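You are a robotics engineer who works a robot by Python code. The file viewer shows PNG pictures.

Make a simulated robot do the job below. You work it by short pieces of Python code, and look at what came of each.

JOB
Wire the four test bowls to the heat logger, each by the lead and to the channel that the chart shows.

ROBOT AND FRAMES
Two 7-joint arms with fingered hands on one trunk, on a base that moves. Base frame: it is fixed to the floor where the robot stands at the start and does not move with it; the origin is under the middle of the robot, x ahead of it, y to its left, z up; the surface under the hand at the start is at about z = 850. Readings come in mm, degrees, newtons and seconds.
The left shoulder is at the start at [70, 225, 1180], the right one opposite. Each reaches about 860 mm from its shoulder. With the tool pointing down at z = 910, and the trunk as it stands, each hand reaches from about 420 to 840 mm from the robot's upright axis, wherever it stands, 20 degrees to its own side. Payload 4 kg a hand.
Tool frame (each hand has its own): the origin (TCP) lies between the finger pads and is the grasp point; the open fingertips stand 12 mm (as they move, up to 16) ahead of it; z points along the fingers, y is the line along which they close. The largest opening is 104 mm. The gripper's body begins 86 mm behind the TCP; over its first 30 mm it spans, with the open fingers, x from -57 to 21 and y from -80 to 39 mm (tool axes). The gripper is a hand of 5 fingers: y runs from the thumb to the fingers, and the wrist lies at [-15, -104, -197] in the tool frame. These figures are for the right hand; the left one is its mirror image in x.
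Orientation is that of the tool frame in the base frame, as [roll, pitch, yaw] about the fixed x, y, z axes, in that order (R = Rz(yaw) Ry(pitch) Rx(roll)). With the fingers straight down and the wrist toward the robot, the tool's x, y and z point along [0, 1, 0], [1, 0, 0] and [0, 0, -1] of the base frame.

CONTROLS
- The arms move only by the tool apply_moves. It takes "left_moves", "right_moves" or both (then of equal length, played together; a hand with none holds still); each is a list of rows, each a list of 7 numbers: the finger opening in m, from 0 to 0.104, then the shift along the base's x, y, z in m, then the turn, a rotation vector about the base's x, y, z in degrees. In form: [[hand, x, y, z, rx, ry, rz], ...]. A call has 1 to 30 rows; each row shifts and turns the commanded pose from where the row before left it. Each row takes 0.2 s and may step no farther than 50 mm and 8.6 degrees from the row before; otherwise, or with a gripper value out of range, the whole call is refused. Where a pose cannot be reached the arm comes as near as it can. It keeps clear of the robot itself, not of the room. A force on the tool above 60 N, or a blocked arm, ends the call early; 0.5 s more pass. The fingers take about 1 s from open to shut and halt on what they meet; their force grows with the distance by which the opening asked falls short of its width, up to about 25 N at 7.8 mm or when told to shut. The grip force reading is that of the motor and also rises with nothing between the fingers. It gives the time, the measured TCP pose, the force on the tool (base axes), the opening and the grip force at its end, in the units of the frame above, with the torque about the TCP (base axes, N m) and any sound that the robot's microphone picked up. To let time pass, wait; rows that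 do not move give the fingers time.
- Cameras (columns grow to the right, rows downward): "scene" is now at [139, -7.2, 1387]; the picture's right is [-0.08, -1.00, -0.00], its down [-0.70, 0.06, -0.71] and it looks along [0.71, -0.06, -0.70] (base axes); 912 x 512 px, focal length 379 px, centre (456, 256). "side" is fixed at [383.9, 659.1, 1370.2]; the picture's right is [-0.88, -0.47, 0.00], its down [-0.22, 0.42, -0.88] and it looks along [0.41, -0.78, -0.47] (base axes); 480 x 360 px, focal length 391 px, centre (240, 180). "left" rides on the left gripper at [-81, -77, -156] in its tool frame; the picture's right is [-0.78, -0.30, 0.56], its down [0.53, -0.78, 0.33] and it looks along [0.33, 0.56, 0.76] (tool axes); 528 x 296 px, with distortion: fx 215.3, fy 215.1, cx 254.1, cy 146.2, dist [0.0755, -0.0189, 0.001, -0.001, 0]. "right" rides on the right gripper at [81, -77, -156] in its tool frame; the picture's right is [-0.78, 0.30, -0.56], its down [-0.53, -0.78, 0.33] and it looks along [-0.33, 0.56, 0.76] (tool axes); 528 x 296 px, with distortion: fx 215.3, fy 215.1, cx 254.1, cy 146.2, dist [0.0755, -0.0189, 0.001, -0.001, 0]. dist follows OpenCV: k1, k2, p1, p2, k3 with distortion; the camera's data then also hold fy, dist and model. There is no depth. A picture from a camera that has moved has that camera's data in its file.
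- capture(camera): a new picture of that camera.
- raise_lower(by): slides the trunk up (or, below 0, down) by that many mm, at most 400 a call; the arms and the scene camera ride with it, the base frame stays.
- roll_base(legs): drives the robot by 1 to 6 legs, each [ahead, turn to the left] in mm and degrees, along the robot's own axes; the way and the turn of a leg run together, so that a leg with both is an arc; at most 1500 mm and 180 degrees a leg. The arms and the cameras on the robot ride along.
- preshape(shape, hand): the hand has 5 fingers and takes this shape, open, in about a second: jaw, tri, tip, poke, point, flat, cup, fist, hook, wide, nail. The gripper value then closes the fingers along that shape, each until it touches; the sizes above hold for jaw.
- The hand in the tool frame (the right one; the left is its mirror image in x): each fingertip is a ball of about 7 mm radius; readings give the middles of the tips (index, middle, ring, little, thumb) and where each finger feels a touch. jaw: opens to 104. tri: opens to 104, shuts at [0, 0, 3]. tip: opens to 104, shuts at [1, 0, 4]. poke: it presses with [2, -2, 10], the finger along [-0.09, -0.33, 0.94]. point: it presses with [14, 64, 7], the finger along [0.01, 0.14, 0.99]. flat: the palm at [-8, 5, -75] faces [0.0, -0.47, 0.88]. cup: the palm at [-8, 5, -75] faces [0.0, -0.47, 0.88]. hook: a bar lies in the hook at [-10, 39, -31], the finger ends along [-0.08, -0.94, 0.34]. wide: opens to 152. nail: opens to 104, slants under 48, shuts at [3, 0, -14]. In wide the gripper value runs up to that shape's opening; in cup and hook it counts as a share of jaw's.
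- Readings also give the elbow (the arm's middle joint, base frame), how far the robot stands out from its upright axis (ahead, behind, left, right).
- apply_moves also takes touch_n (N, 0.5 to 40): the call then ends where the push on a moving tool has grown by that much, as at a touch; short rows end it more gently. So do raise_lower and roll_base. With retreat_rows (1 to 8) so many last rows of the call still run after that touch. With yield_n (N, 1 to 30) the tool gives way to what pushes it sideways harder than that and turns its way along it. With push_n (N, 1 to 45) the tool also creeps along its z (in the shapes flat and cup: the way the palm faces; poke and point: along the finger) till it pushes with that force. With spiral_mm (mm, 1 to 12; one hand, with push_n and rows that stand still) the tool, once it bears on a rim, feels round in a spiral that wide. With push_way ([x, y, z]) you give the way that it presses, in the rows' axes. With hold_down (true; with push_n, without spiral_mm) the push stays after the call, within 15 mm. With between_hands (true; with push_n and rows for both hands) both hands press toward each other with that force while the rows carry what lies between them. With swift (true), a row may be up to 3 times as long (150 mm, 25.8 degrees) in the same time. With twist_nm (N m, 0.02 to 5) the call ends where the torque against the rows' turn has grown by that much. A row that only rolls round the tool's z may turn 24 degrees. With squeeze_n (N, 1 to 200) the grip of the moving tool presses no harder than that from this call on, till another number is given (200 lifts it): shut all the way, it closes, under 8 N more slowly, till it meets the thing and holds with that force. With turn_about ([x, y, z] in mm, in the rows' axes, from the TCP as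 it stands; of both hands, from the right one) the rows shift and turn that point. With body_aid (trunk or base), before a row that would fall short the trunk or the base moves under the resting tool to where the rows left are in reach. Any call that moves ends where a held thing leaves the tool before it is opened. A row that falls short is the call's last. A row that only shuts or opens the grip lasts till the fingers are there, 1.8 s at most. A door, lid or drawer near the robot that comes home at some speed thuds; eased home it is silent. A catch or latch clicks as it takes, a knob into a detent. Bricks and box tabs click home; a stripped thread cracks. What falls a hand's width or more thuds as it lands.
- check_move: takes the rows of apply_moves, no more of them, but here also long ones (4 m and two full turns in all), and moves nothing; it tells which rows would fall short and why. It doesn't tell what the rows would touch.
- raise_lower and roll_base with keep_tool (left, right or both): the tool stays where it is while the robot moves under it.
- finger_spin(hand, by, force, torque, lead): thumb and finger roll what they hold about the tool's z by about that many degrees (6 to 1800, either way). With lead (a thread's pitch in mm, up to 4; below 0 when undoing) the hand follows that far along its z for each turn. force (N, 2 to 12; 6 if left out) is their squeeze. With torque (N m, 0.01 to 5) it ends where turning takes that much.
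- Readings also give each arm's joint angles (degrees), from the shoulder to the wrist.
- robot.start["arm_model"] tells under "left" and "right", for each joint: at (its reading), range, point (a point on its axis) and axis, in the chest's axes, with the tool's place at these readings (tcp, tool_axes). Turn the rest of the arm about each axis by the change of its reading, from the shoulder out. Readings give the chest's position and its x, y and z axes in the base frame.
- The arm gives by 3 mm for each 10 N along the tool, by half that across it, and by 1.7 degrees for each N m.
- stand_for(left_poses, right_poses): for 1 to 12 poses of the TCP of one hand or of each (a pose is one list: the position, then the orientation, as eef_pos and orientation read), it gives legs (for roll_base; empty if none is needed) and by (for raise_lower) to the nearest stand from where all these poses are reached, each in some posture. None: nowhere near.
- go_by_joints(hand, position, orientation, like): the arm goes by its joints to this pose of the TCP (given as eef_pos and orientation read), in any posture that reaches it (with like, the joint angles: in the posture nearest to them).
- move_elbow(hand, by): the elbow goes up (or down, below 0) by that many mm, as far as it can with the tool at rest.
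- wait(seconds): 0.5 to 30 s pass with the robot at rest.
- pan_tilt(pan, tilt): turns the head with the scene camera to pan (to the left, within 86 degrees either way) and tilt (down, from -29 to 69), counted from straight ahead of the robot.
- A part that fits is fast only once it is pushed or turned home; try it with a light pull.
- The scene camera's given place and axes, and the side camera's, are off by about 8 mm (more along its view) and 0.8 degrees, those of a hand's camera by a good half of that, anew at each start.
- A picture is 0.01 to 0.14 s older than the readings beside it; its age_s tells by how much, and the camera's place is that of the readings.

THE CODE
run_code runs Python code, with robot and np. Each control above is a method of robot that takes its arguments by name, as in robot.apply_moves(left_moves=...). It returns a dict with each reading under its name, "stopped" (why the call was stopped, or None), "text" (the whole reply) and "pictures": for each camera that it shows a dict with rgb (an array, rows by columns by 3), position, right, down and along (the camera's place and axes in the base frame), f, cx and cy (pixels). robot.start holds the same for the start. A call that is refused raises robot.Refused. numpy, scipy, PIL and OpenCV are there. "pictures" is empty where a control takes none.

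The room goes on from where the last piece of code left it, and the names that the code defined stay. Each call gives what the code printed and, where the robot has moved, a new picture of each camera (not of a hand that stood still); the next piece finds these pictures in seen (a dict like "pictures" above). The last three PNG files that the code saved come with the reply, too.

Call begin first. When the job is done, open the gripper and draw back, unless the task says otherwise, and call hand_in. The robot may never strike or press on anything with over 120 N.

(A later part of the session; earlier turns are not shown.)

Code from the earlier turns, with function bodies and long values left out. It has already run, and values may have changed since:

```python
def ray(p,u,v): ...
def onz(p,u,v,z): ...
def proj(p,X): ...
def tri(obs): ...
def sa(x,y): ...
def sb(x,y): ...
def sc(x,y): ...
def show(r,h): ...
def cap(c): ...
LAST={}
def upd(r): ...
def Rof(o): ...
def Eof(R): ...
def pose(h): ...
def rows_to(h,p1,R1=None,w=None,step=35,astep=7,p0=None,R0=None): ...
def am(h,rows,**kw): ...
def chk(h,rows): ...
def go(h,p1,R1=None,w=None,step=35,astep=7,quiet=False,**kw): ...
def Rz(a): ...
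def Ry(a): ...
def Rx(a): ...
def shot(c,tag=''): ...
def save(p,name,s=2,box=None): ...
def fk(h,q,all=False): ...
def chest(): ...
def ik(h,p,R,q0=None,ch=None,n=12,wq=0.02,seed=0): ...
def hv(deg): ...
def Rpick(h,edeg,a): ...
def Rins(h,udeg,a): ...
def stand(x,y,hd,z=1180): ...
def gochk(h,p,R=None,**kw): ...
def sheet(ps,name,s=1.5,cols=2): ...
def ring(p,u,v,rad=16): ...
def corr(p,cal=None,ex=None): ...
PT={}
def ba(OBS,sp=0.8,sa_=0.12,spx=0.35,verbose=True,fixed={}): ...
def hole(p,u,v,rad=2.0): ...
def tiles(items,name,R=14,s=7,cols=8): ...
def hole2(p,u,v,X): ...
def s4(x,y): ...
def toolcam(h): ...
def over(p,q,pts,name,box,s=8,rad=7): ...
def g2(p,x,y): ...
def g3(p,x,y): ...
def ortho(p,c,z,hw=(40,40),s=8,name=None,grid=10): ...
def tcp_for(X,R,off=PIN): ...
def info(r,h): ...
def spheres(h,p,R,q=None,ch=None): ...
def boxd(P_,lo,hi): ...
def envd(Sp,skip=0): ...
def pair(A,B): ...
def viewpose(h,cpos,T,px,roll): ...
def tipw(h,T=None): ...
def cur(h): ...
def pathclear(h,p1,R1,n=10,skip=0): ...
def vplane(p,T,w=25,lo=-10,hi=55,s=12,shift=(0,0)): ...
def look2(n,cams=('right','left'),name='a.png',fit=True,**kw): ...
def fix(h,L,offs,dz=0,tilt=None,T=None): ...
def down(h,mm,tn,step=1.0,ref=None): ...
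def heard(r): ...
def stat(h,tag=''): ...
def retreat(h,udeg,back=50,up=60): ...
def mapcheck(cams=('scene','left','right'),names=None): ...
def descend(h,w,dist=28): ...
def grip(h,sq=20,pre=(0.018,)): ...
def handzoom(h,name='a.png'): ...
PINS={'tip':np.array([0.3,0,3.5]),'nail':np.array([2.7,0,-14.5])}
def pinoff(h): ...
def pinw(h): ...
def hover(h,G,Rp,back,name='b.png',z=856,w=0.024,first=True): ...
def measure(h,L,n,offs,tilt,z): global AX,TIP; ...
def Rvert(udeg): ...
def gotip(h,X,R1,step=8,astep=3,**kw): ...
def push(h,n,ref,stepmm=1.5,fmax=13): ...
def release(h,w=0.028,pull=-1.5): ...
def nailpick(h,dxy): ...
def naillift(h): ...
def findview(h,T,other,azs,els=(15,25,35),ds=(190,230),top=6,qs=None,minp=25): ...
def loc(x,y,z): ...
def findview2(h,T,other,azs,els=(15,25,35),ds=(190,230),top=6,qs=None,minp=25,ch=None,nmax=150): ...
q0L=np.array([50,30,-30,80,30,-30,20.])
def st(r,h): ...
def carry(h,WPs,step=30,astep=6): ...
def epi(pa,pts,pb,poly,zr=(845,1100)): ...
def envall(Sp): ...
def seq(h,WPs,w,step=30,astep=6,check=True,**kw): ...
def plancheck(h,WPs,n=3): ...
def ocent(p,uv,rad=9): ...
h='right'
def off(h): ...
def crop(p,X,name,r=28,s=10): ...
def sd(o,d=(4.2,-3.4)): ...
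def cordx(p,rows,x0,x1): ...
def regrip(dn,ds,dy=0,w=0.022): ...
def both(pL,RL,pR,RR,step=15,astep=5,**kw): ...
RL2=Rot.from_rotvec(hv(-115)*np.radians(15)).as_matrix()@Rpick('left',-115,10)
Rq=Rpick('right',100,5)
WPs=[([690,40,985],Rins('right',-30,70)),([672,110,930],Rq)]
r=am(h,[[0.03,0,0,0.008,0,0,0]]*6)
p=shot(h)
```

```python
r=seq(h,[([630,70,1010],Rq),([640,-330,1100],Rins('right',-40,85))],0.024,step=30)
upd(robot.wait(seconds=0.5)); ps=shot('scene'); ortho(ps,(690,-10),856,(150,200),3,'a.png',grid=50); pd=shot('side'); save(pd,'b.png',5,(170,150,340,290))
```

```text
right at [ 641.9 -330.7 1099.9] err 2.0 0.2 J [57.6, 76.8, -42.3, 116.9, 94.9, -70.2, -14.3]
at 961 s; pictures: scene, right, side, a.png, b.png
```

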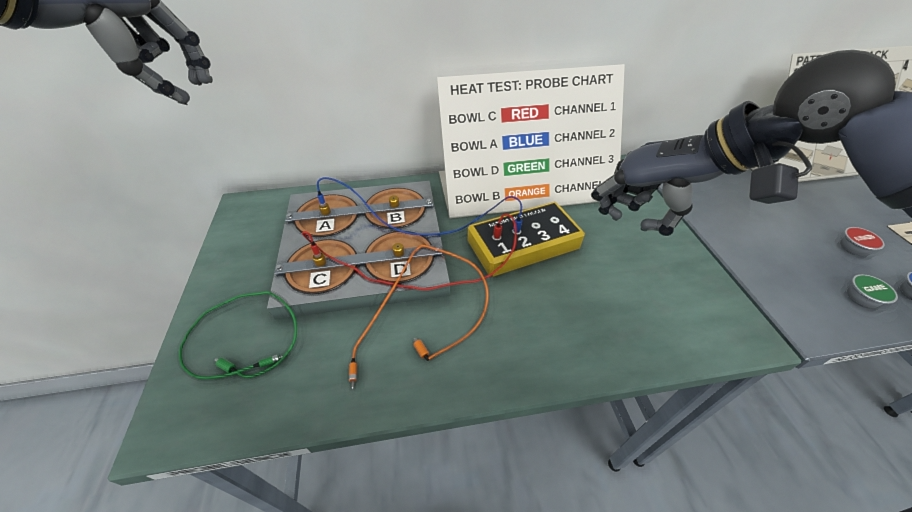

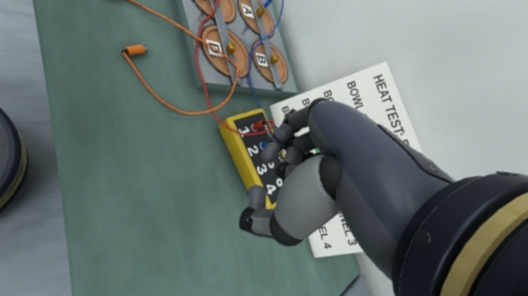

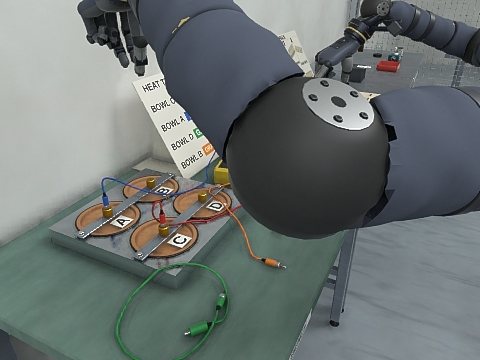

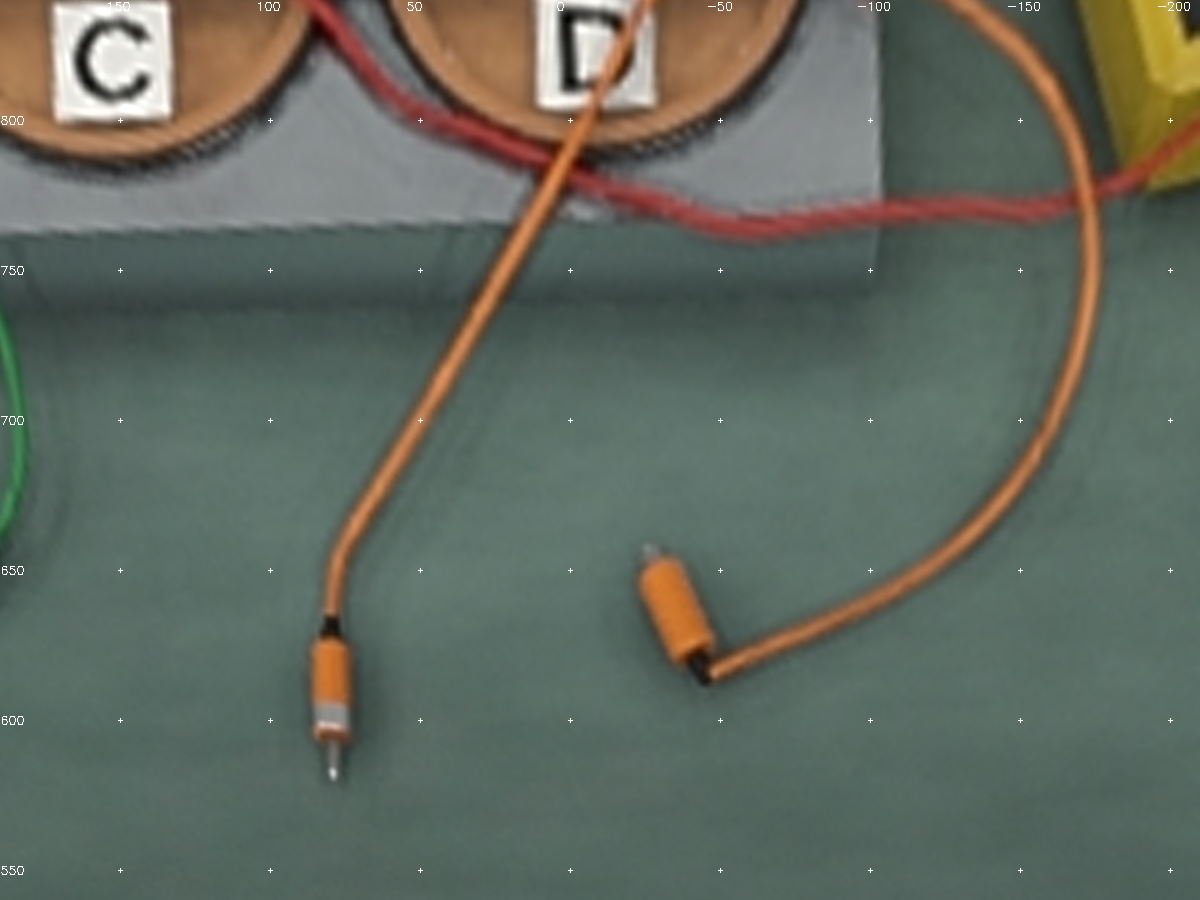

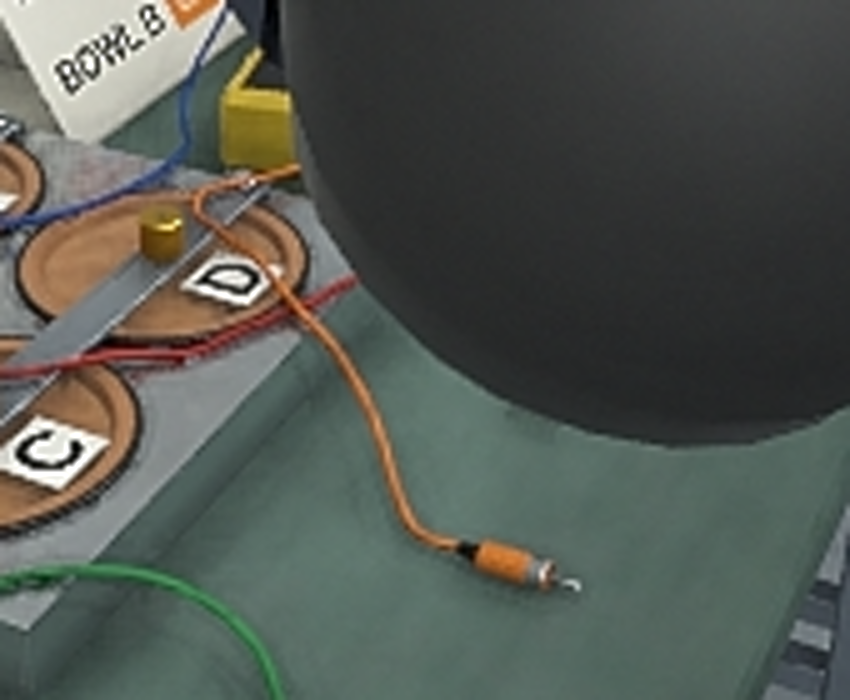

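```python
upd(robot.preshape(shape='nail',hand='left')); am('left',[[0.02,0,0,0,0,0,0]]*4)
r=upd(robot.roll_base(legs=[[90,0]])); bx,by,bh=r['robot x, y, heading']; print(r['stopped'],bx,by,bh)
Go=np.array([610,79.5,856.]); Rp=Rpick('right',181,29); pk=tcp_for(Go,Rp,PINS['nail']); sp=ik('right',pk,Rp)[0]; print(sp,envall(spheres('right',pk,Rp,sp[2])))
Ri=Rins('right',5,30); pp=tcp_for(PT['B']+[0,0,15],Ri,PINS['nail']); s=ik('right',pp,Ri)[0]; oth=spheres('right',pp,Ri,s[2]); print(s)
VB=findview2('left',PT['B']+[0,0,10],oth,azs=(104,110),els=(20,25),ds=(240,260),top=6,qs=q0L,minp=25)
Spk=spheres('right',pk+[0,0,120],Rp,ik('right',pk+[0,0,120],Rp,sp[2])[0][2])
for k,(p_,R_,q_) in enumerate(VB):
    s=ik('left',p_+[-60,130,110],R_,q_)[0]; print(k,s,pair(spheres('left',p_+[-60,130,110],R_,s[2]),Spk))
```

```text
None 261.5 -29.7 0.5
(np.float64(0.0), 33, array([ 45.,  10., -70.,  82.,  87., -70., -24.]), array([ 567., -295., 1013.])) {'table': -14, 'tray': 35}
(np.float64(0.0), 38, array([ 58.,  15., -70.,  62.,  66., -19., -80.]), array([ 608., -322., 1075.]))
0 (104, 20, 240, (400, 60), 20) [1031.   70. 1067.] [134. -70.  11.] 23 [ 72.  18. -66.  25. -23.  68.  13.] (51, 'blueA') 76
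1 (104, 20, 240, (400, 60), 40) [ 992.   55. 1081.] [-167.  -88.  -55.] 42 [ 69.  26. -67.  44. -23.  64.  -3.] (55, 'blueA') 57
2 (104, 20, 240, (470, 70), 40) [ 968.   57. 1101.] [ 55. -85.  74.] 35 [ 74.  25. -80.  37.  -4.  77. -10.] (54, 'blueA') 76
3 (104, 20, 240, (470, 70), 60) [ 920.   48. 1093.] [-54. -73. 176.] 37 [ 68.  30. -70.  50. -19.  78. -22.] (52, 'blueA') 65
4 (104, 25, 240, (400, 60), 20) [1034.   58. 1072.] [148. -69.  -2.] 26 [ 76.  18. -73.  28. -22.  64.  16.] (52, 'blueA') 77
5 (104, 25, 240, (400, 60), 40) [ 995.   41. 1086.] [-153.  -83.  -69.] 44 [ 71.  25. -68.  46. -28.  62.   2.] (51, 'blueA') 59
148 candidates
0 (np.float64(0.0), 47, array([ 75.,  43., -62.,  53., -24.,  68.,  28.]), array([ 570.,  410., 1183.])) 231
1 (np.float64(0.0), 46, array([ 73.,  49., -63.,  63., -22.,  69.,  10.]), array([ 548.,  432., 1181.])) 205
2 (np.float64(0.0), 35, array([ 74.,  47., -65.,  58., -13.,  80.,   6.]), array([ 554.,  427., 1183.])) 207
3 (np.float64(0.0), 32, array([ 74.,  52., -68.,  67., -13.,  83., -12.]), array([ 534.,  446., 1188.])) 175
4 (np.float64(0.0), 48, array([ 78.,  43., -64.,  54., -30.,  67.,  32.]), array([ 576.,  406., 1195.])) 230
5 (np.float64(0.0), 47, array([ 76.,  47., -63.,  64., -28.,  68.,  15.]), array([ 556.,  427., 1190.])) 197
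at 966 s; pictures: scene, right, left, side
```

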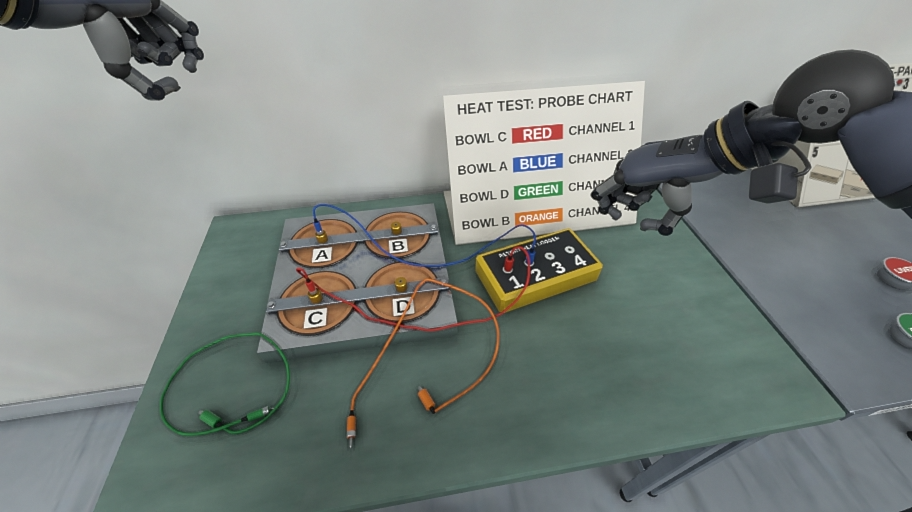

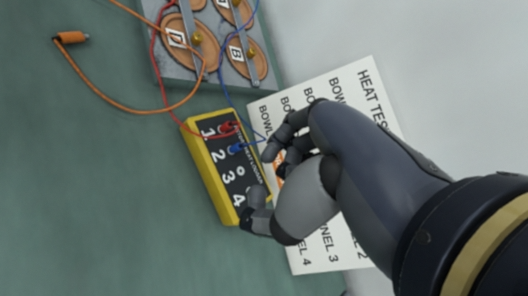

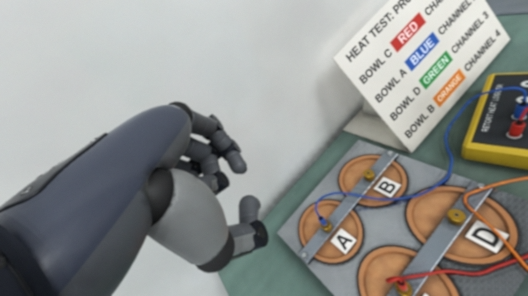

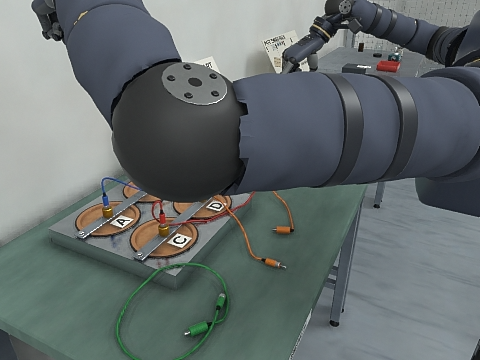

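```python
pV,RV,qV=VB[1]; pS=pV+[-50,110,100]
plancheck('left',[(pS,RV),(pV,RV)]); r=seq('left',[(pS,RV),(pV,RV)],0.02,step=35)
L=look2('B',cams=('left',),fit=False,hi=55,name='c.png')
r=seq('left',[(pS,RV)],0.02,step=35)
WPs=[(pk+[0,-100,150],Rp),(pk+[10,0,80],Rp)]; plancheck(h,WPs); r=seq(h,WPs,0.024,step=35)
if r is not None and not r['stopped']: hover(h,Go,Rp,hv(181),first=False)
```

```text
[ 942.  165. 1181.] margin 20 [  55.   25.   -7.   62.  108.  -87. -152.] pair 430 {}
[ 992.   55. 1081.] margin 3 [  56.   11.  -10.   44.  101.  -80. -169.] pair 378 {}
left at [ 991.2   54.6 1080.3] err 1.1 0.1 J [59.2, 18.7, -33.4, 44.7, 123.7, -71.6, -172.6]
left shift px [0. 0.] right [-0.97 -0.24 -0.  ]
left at [ 941.1  161.  1181.7] err 3.6 0.1 J [58.2, 35.2, -27.8, 62.9, 127.5, -76.4, -157.5]
[605. -21. 992.] margin 24 [ 64.  31. -73. 106. 106. -72. -14.] pair 240 {}
[615.  79. 922.] margin 36 [ 58.  13. -76.  89.  97. -68. -16.] pair 196 {}
right at [616.9  78.3 921.3] err 2.1 0.1 J [53.0, 11.6, -68.9, 89.1, 91.2, -73.9, -15.7]
right at [605.4  81.3 865.6] err 1.9 mm 0.1 deg F [0.7, -0.5, -0.2] w 23.5 J [48.5, 11.5, -72.2, 85.8, 88.8, -69.5, -20.7]
pinch [609.97  81.29 879.49] elbow [577.2, -302.8, 1026.5]
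at 979 s; pictures: scene, right, left, side, c.png, b.png
```

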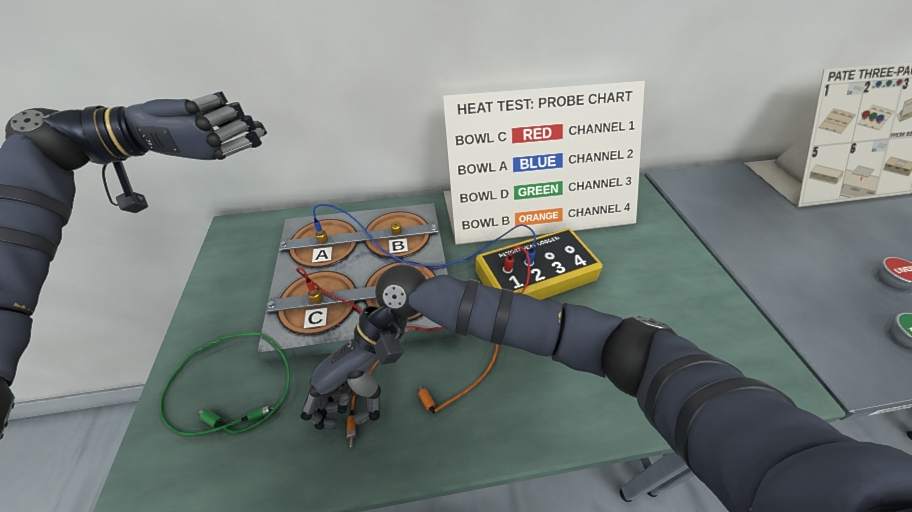

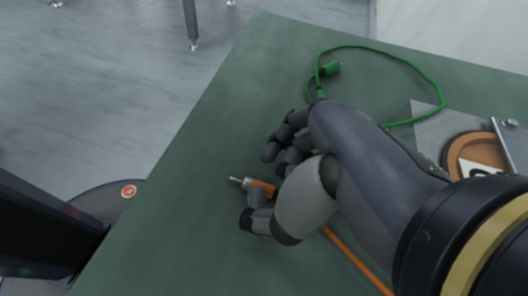

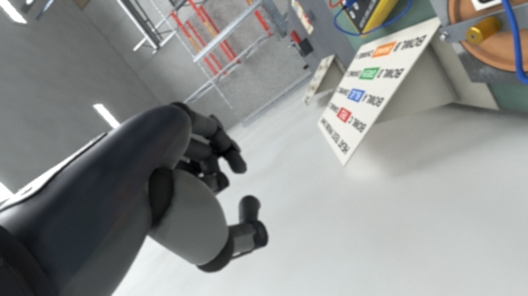

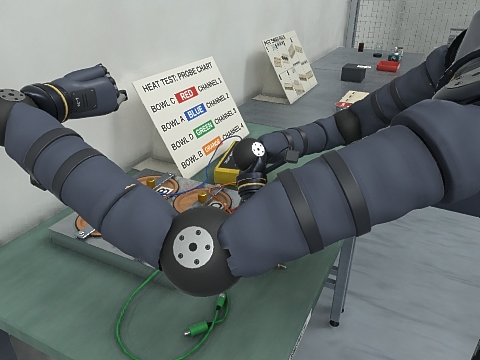

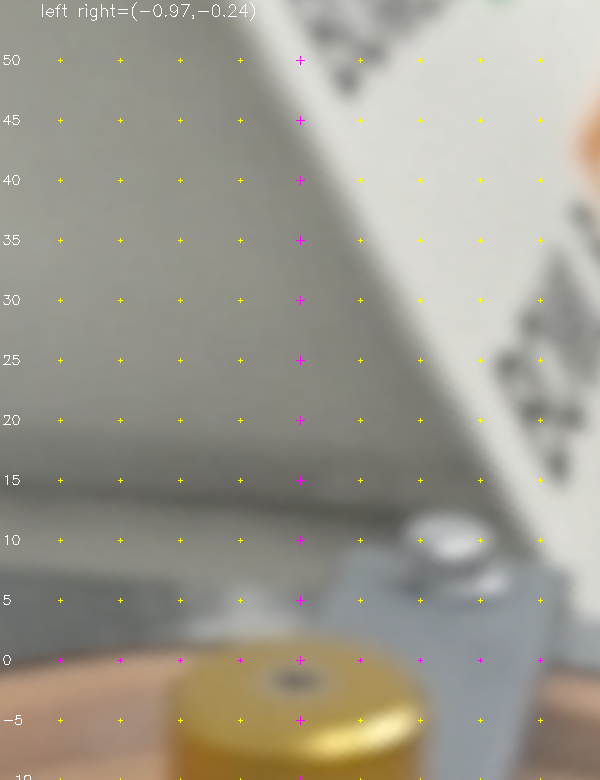

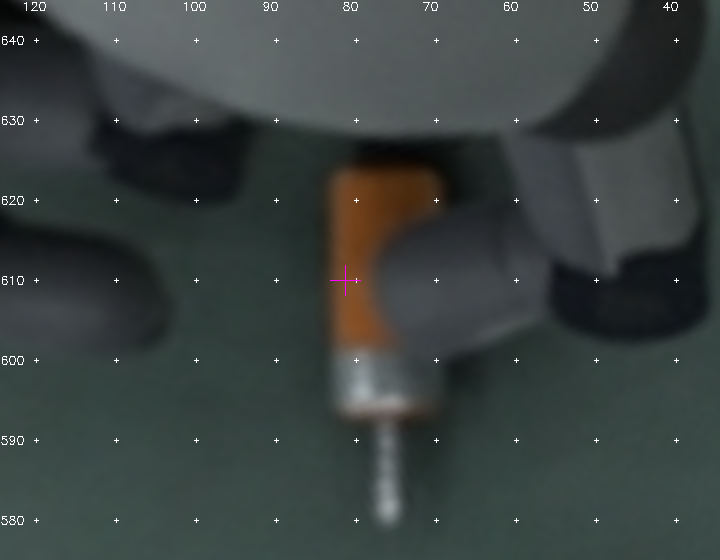

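```python
Go=np.array([608.8,78.5,856.]); nailpick(h,(Go-pinw(h))[:2]); print(off(h))
```

```text
STOP stopped in row 12 (right hand): the force on the tool changed by as much as was asked; the commanded pose now lies on the row's line, as far along as the tool got
[608.27  77.81 858.49] [None, [-8.7, 0.6, -24.4], None, None, None] [-0.1, 0.1, 1.5]
[607.67  78.19 857.99] 6.8 5.2 [[3.1, 5.7, -13.3], None, None, None, [2.4, -7.0, -13.4]] [-0.2, -1.4, 2.6]
(array([-0.4,  1.1,  1.6]), np.float64(22.2))
at 986 s; pictures: scene, right, side, b.png, a.png
```

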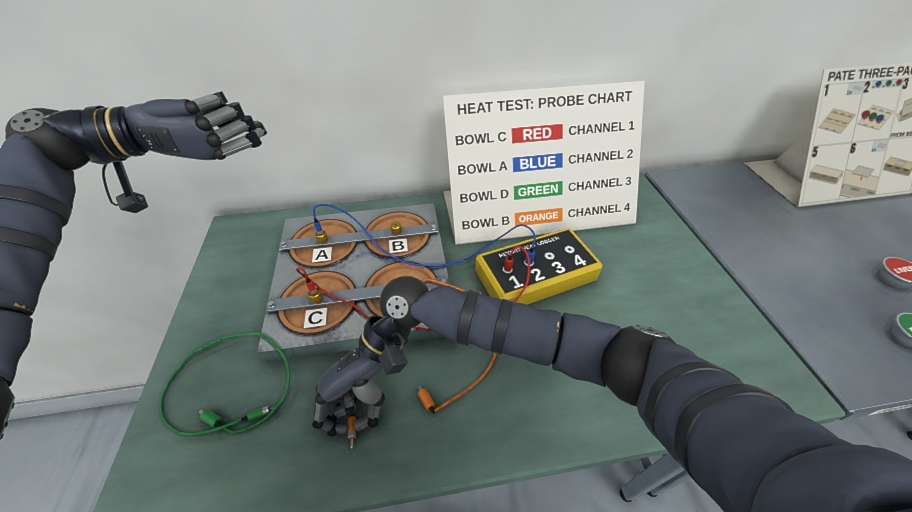

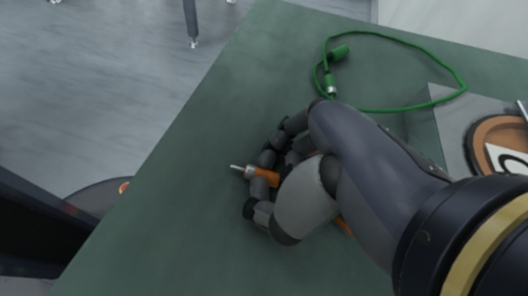

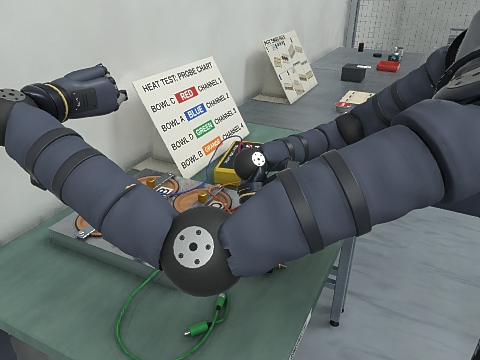

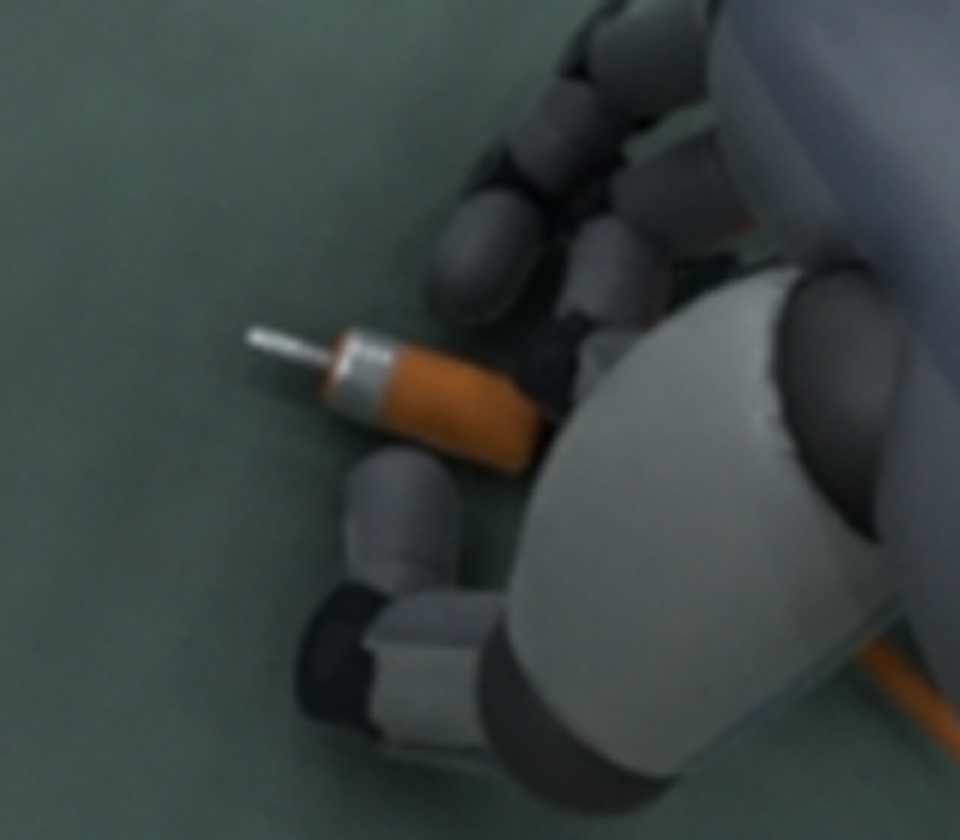

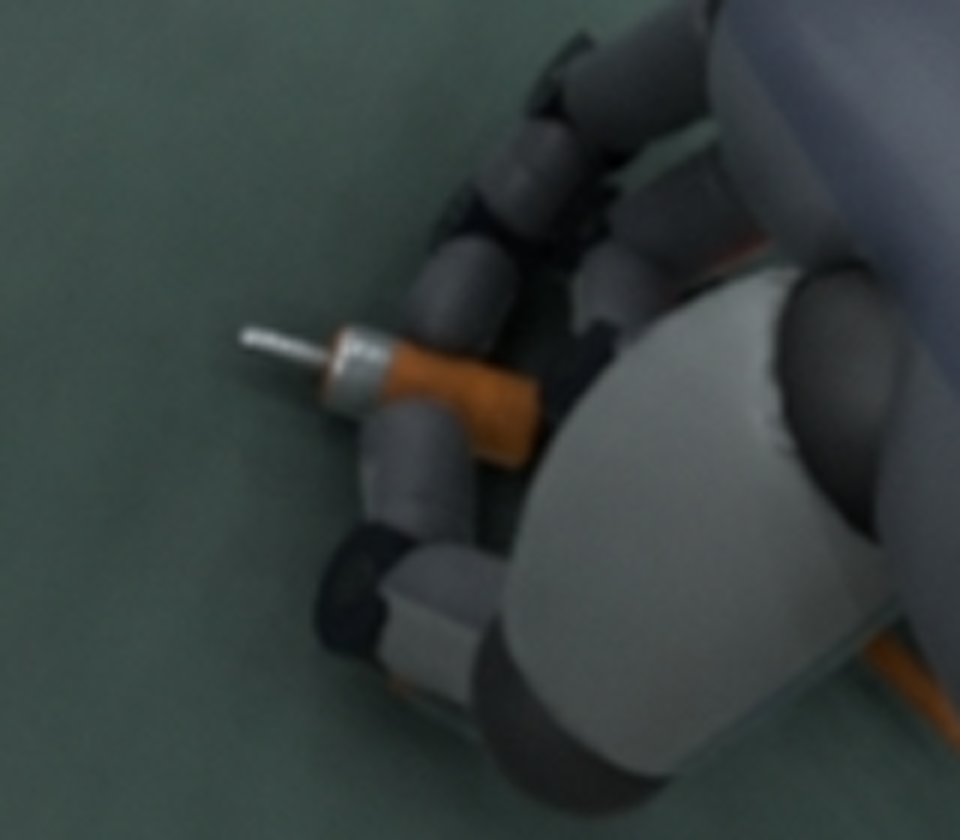

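```python
naillift(h); print(off(h),LAST['right_gripper_width'])
AX=np.array([np.cos(np.radians(27)),0,np.sin(np.radians(27))]); TIP=np.array([3,-1.5,-12.5])+28*AX
WP=[(np.array([600,60,970.]),Rins('right',0,100)),(np.array([760,-40,1070.]),Rins('right',-12,80)),(np.array([930,-70,1060.]),Rins('right',-8,55)),(np.array([985,-35,1000.]),Rins('right',0,35)),(PT['B']+[0,0,16],Rvert(5))]
plancheck(h,[(X-R_@TIP,R_) for X,R_ in WP],n=2)
pp=WP[-1][0]-WP[-1][1]@TIP; print(pair(spheres('left',pV,RV,np.array([59.2,18.7,-33.4,44.7,123.7,-71.6,-172.6])),spheres('right',pp,WP[-1][1],ik('right',pp,WP[-1][1],np.array([58,15,-70,62,66,-19,-80.]))[0][2])))
```

```text
10.3 [[3.0, 4.5, -11.9], None, None, None, [3.0, -7.9, -12.5]] [0.3, -0.3, 3.6]
9.6 [[2.8, 3.6, -12.9], None, None, None, [2.1, -7.6, -14.2]] [-0.6, -0.3, 0.4]
16.0 [[4.5, 2.8, -10.5], None, None, None, [2.8, -7.3, -12.1]] [-0.3, 0.0, 0.2]
19.1 [[3.1, 3.2, -10.6], None, None, None, [2.9, -8.2, -12.4]] [0.3, 0.3, 0.7]
(array([-0.5,  0.4,  2.4]), np.float64(18.2)) 3.5
[628.  62. 965.] margin 37 [ 67.  20. -79. 107.  83. -62.  -5.] pair 199 {}
[ 787.  -44. 1075.] margin 37 [ 83.  33. -75. 102.  84. -64. -13.] pair 159 {}
[ 953.  -72. 1076.] margin 49 [ 77.  26. -68.  80.  70. -55. -43.] pair 145 {}
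[1001.  -34. 1023.] margin 43 [ 65.  20. -64.  73.  57. -35. -61.] pair 144 {}
[996.  -4. 955.] margin 40 [ 59.  17. -69.  68.  57. -19. -71.] pair 157 {'tray': 30, 'B': 27}
34
at 990 s; pictures: scene, right, side, a.png
```

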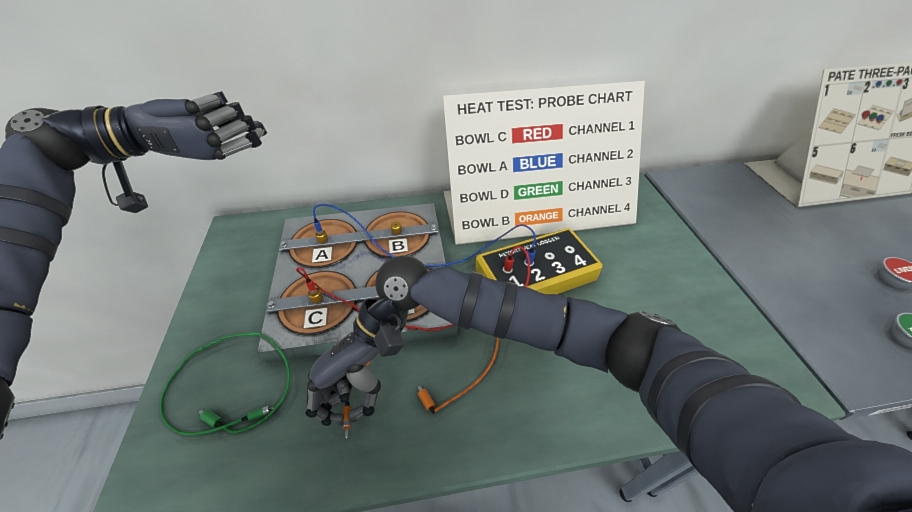

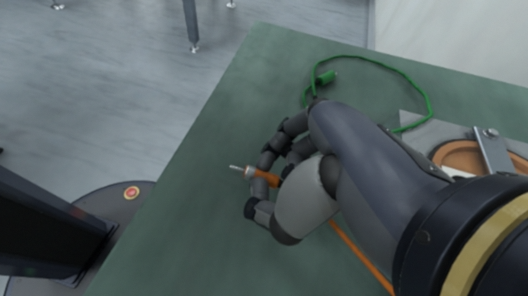

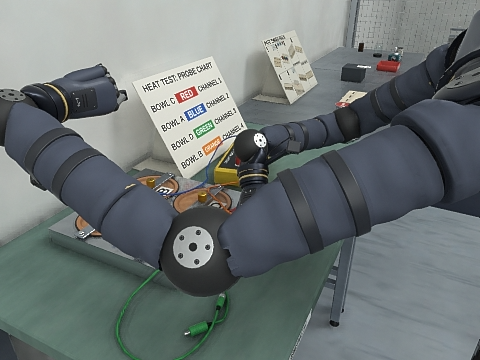

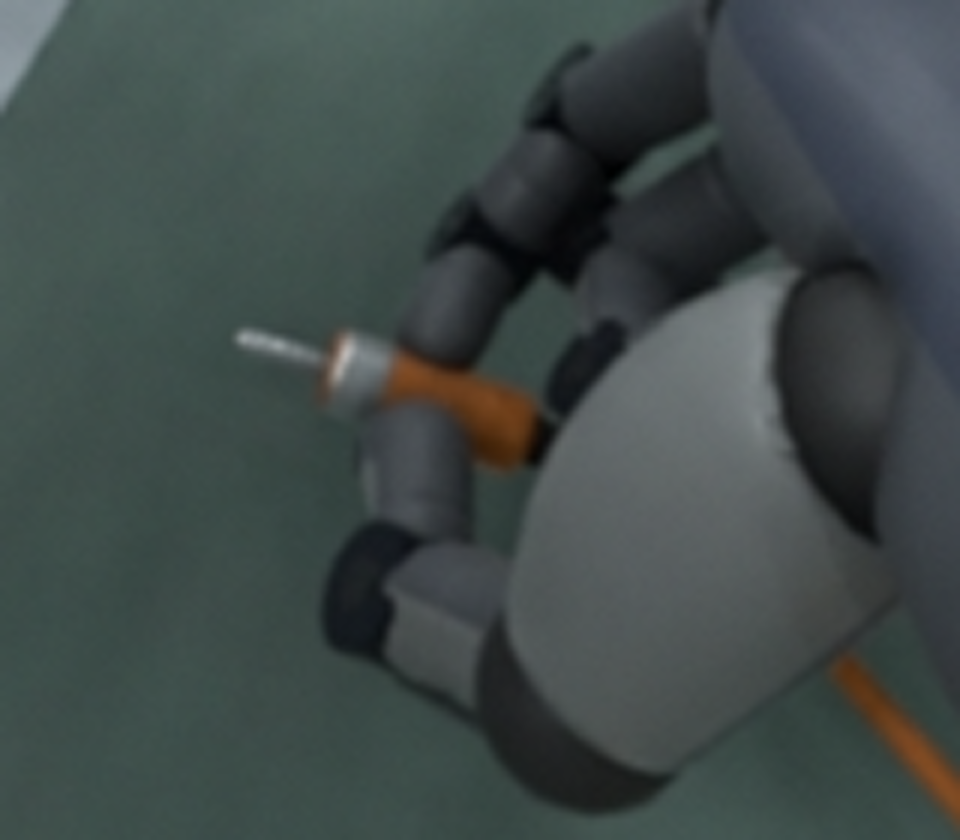

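```python
ok=carry(h,WP[:4],step=28,astep=5.5); handzoom(h);
```

```text
t 995.3 w 3.5 gf 19.9 [[4.2, 3.6, -12.1], None, None, None, [2.9, -6.8, -11.9]] F [0.0, -0.5, 0.5] []
tip [ 984.9   -33.64 1001.71] J [65.7, 19.8, -65.2, 72.7, 57.1, -34.9, -60.2]
at 995 s; pictures: scene, right, side, a.png
```

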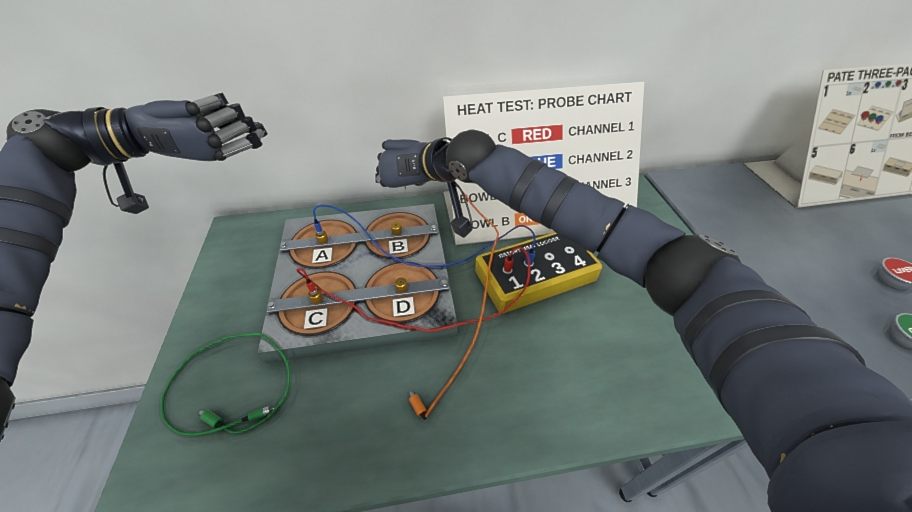

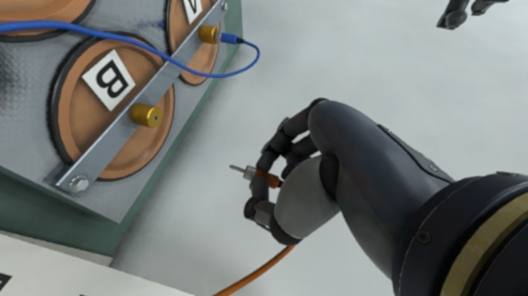

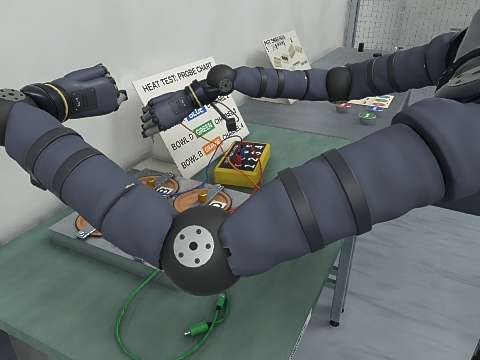

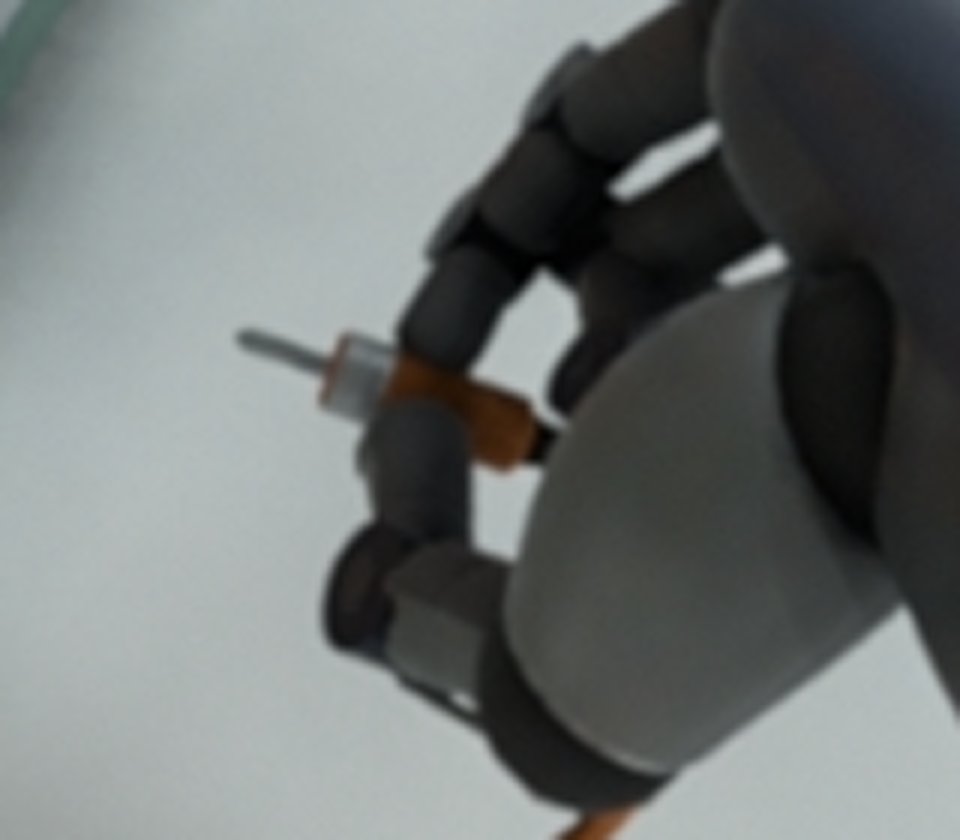

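```python
ok=carry(h,WP[4:],step=14,astep=4)
if ok:
    r=go('left',pV,RV,step=25); L=look2('B',fit=False,hi=65); st(LAST,h)
```

```text
t 997.0 w 3.6 gf 20.1 [[4.7, 3.4, -10.3], None, None, None, [3.4, -7.3, -12.1]] F [0.5, 0.8, -0.9] []
tip [983.48  -7.73 929.61] J [58.9, 17.4, -69.5, 67.7, 57.0, -18.8, -71.0]
left at [ 989.1   53.9 1082.9] err 3.0 mm 0.1 deg F [-0.4, -0.4, -0.3] w 19.9 J [57.8, 18.1, -30.4, 45.9, 120.7, -72.3, -171.7]
right shift px [0. 0.] right [ 0.55 -0.84  0.  ]
left shift px [0. 0.] right [-0.97 -0.25 -0.  ]
t 999.3 w 3.6 gf 19.9 [[3.4, 2.7, -11.3], None, None, None, [3.1, -7.5, -12.1]] F [0.1, 0.1, -1.3] []
at 999 s; pictures: scene, right, left, side, a.png
```

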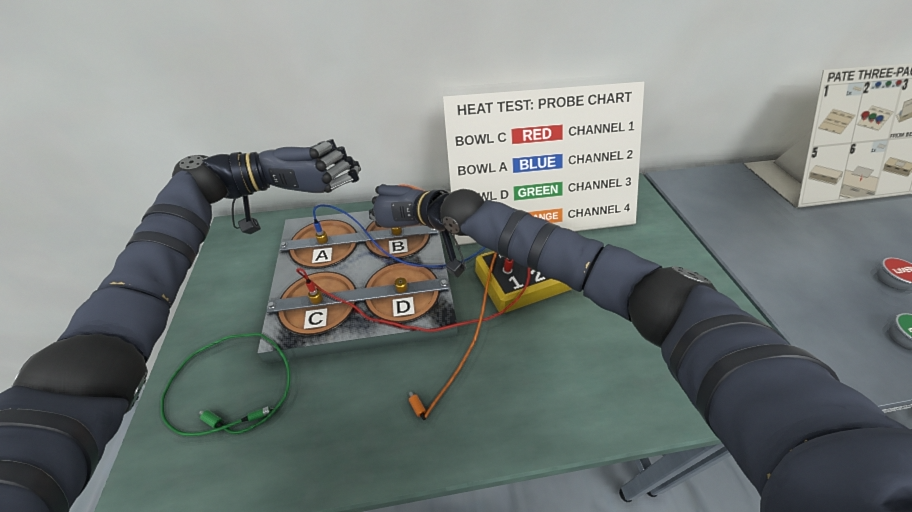

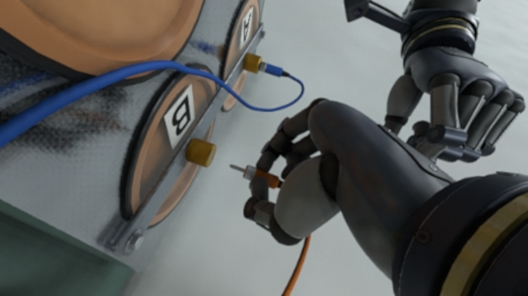

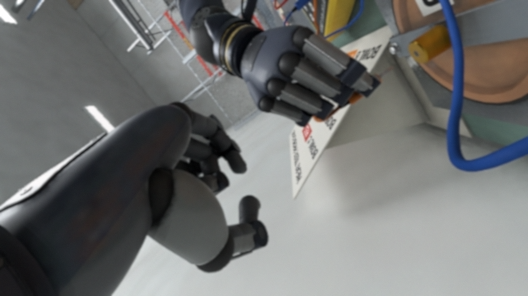

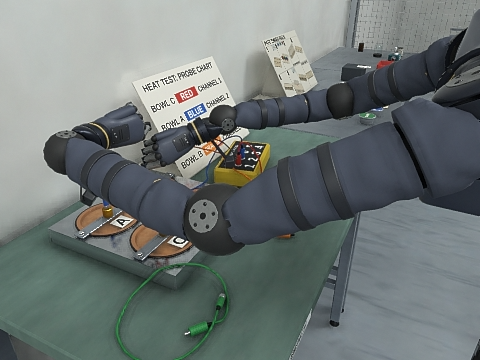

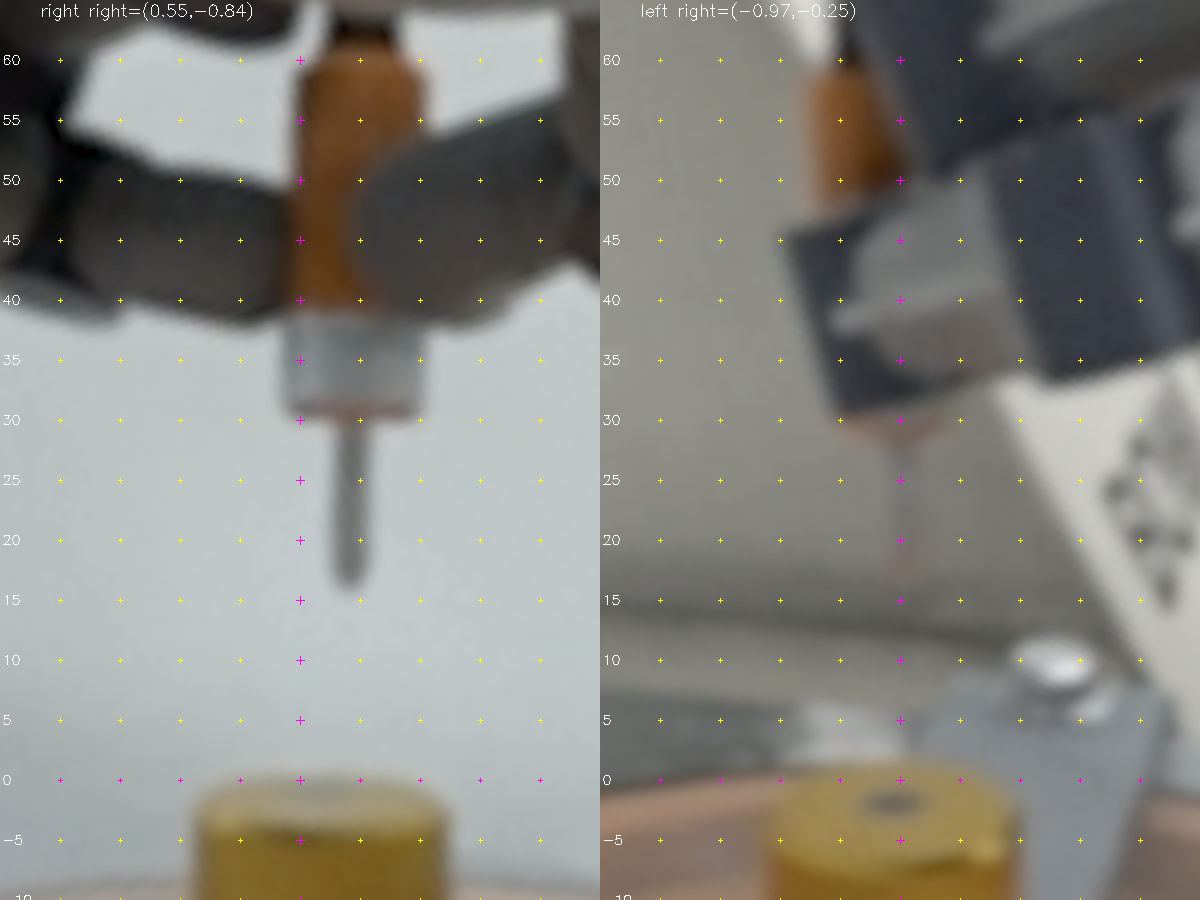

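```python
measure(h,L,'B',{'right':4.1-1.8,'left':0.9+0.7},{'right':1.5,'left':-4.2},16+1.5)
Rv=Rvert(14); print(envall(spheres(h,PT['B']+[0,0,-15]-Rv@TIP,Rv)))
r=gotip(h,PT['B']+[0,0,6],Rv,step=4,astep=3)
if not r['stopped']: L=look2('B',fit=False,hi=55); st(LAST,h)
```

```text
TIP [28.2  -3.64 -0.81] AX [ 0.92 -0.01  0.39] a 22.829447469282275
{'table': 30, 'tray': 2, 'logger': 15, 'ch1': 17, 'B': -3}
tip err [ 1.19  0.29 -4.25] touch [[4.9, 3.2, -11.1], None, None, None, [2.3, -6.6, -12.1]] gf 19.8 J [57.0, 17.1, -67.5, 61.8, 101.8, -17.8, -122.7]
right shift px [0. 0.] right [ 0.66 -0.75  0.  ]
left shift px [0. 0.] right [-0.97 -0.25 -0.  ]
t 1001.1 w 3.7 gf 20.0 [[3.9, 3.0, -11.3], None, None, None, [2.8, -6.9, -11.7]] F [-0.1, 0.2, 0.0] []
at 1001 s; pictures: scene, right, side, a.png
```

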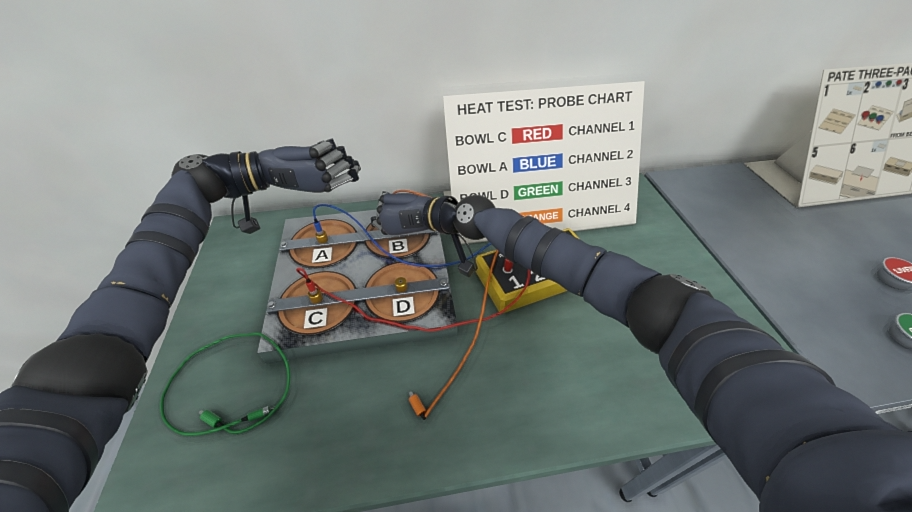

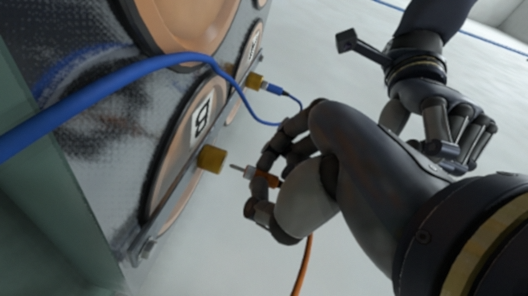

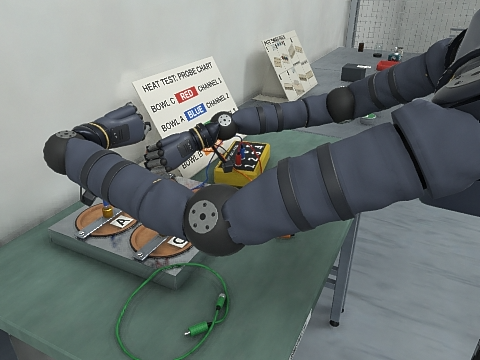

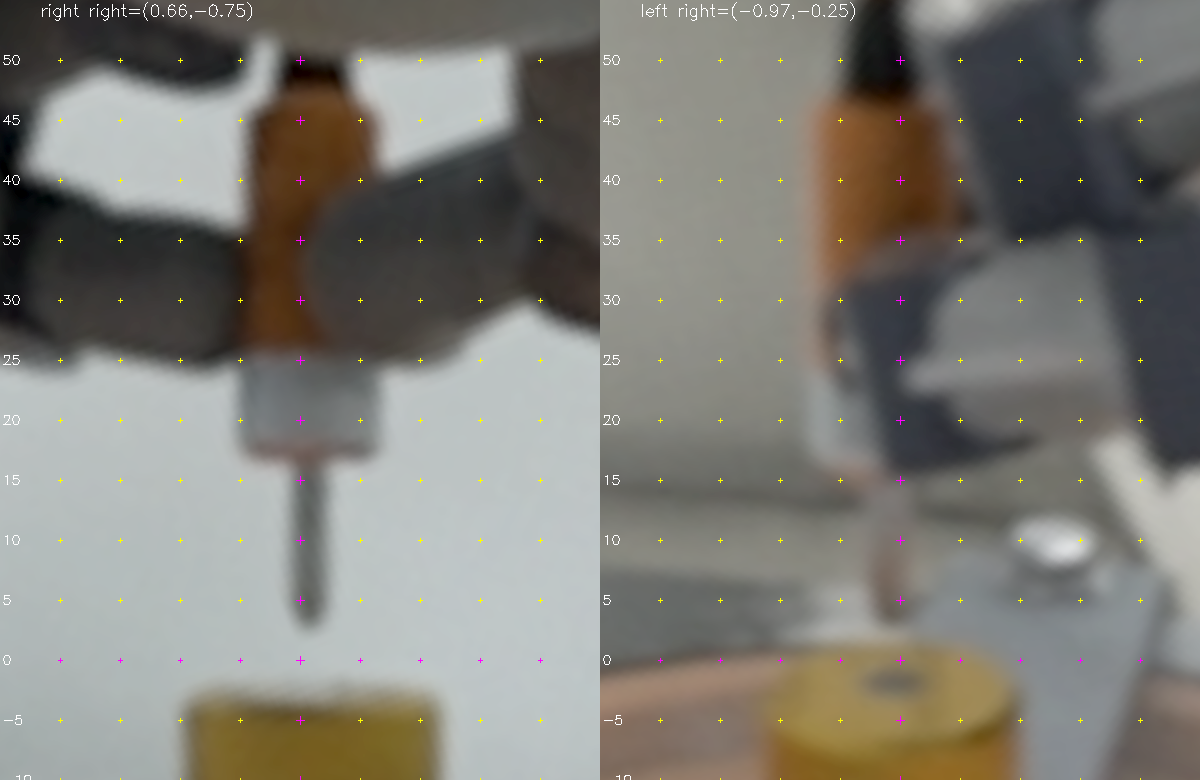

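```python
h='right'
r=upd(robot.wait(seconds=0.5)); st(r,h)
if r.get('right_touch') and r['right_touch'][0]:
    r=fix(h,L,{'right':-0.35,'left':-0.4},dz=-1)
    if not r['stopped']:
        r=down(h,13,4,ref='B'); st(LAST,h)
L=look2('B',fit=False,hi=55)
```

```text
t 1001.7 w 3.7 gf 20.4 [[4.1, 2.9, -10.8], None, None, None, [3.5, -6.7, -12.3]] F [0.1, -0.1, -1.0] []
shift [-0.24 -0.67] turn [0, 0, 0]
STOP stopped in row 13 (right hand): the force on the tool changed by as much as was asked; the commanded pose now lies on the row's line, as far along as the tool got
tip [ 0.9  -0.75 -8.05] F [-0.01, 0.03, -2.84] M [-0.01, -0.04, -0.02] w 3.5 19.5 touch [[4.2, 3.1, -10.8], None, None, None, [4.2, -6.9, -11.4]] []
t 1005.8 w 3.5 gf 19.5 [[4.2, 3.1, -10.8], None, None, None, [4.2, -6.9, -11.4]] F [0.0, 0.4, -2.7] []
right shift px [0. 0.] right [ 0.66 -0.75  0.  ]
left shift px [0. 0.] right [-0.97 -0.25 -0.  ]
at 1006 s; pictures: scene, right, side, a.png
```

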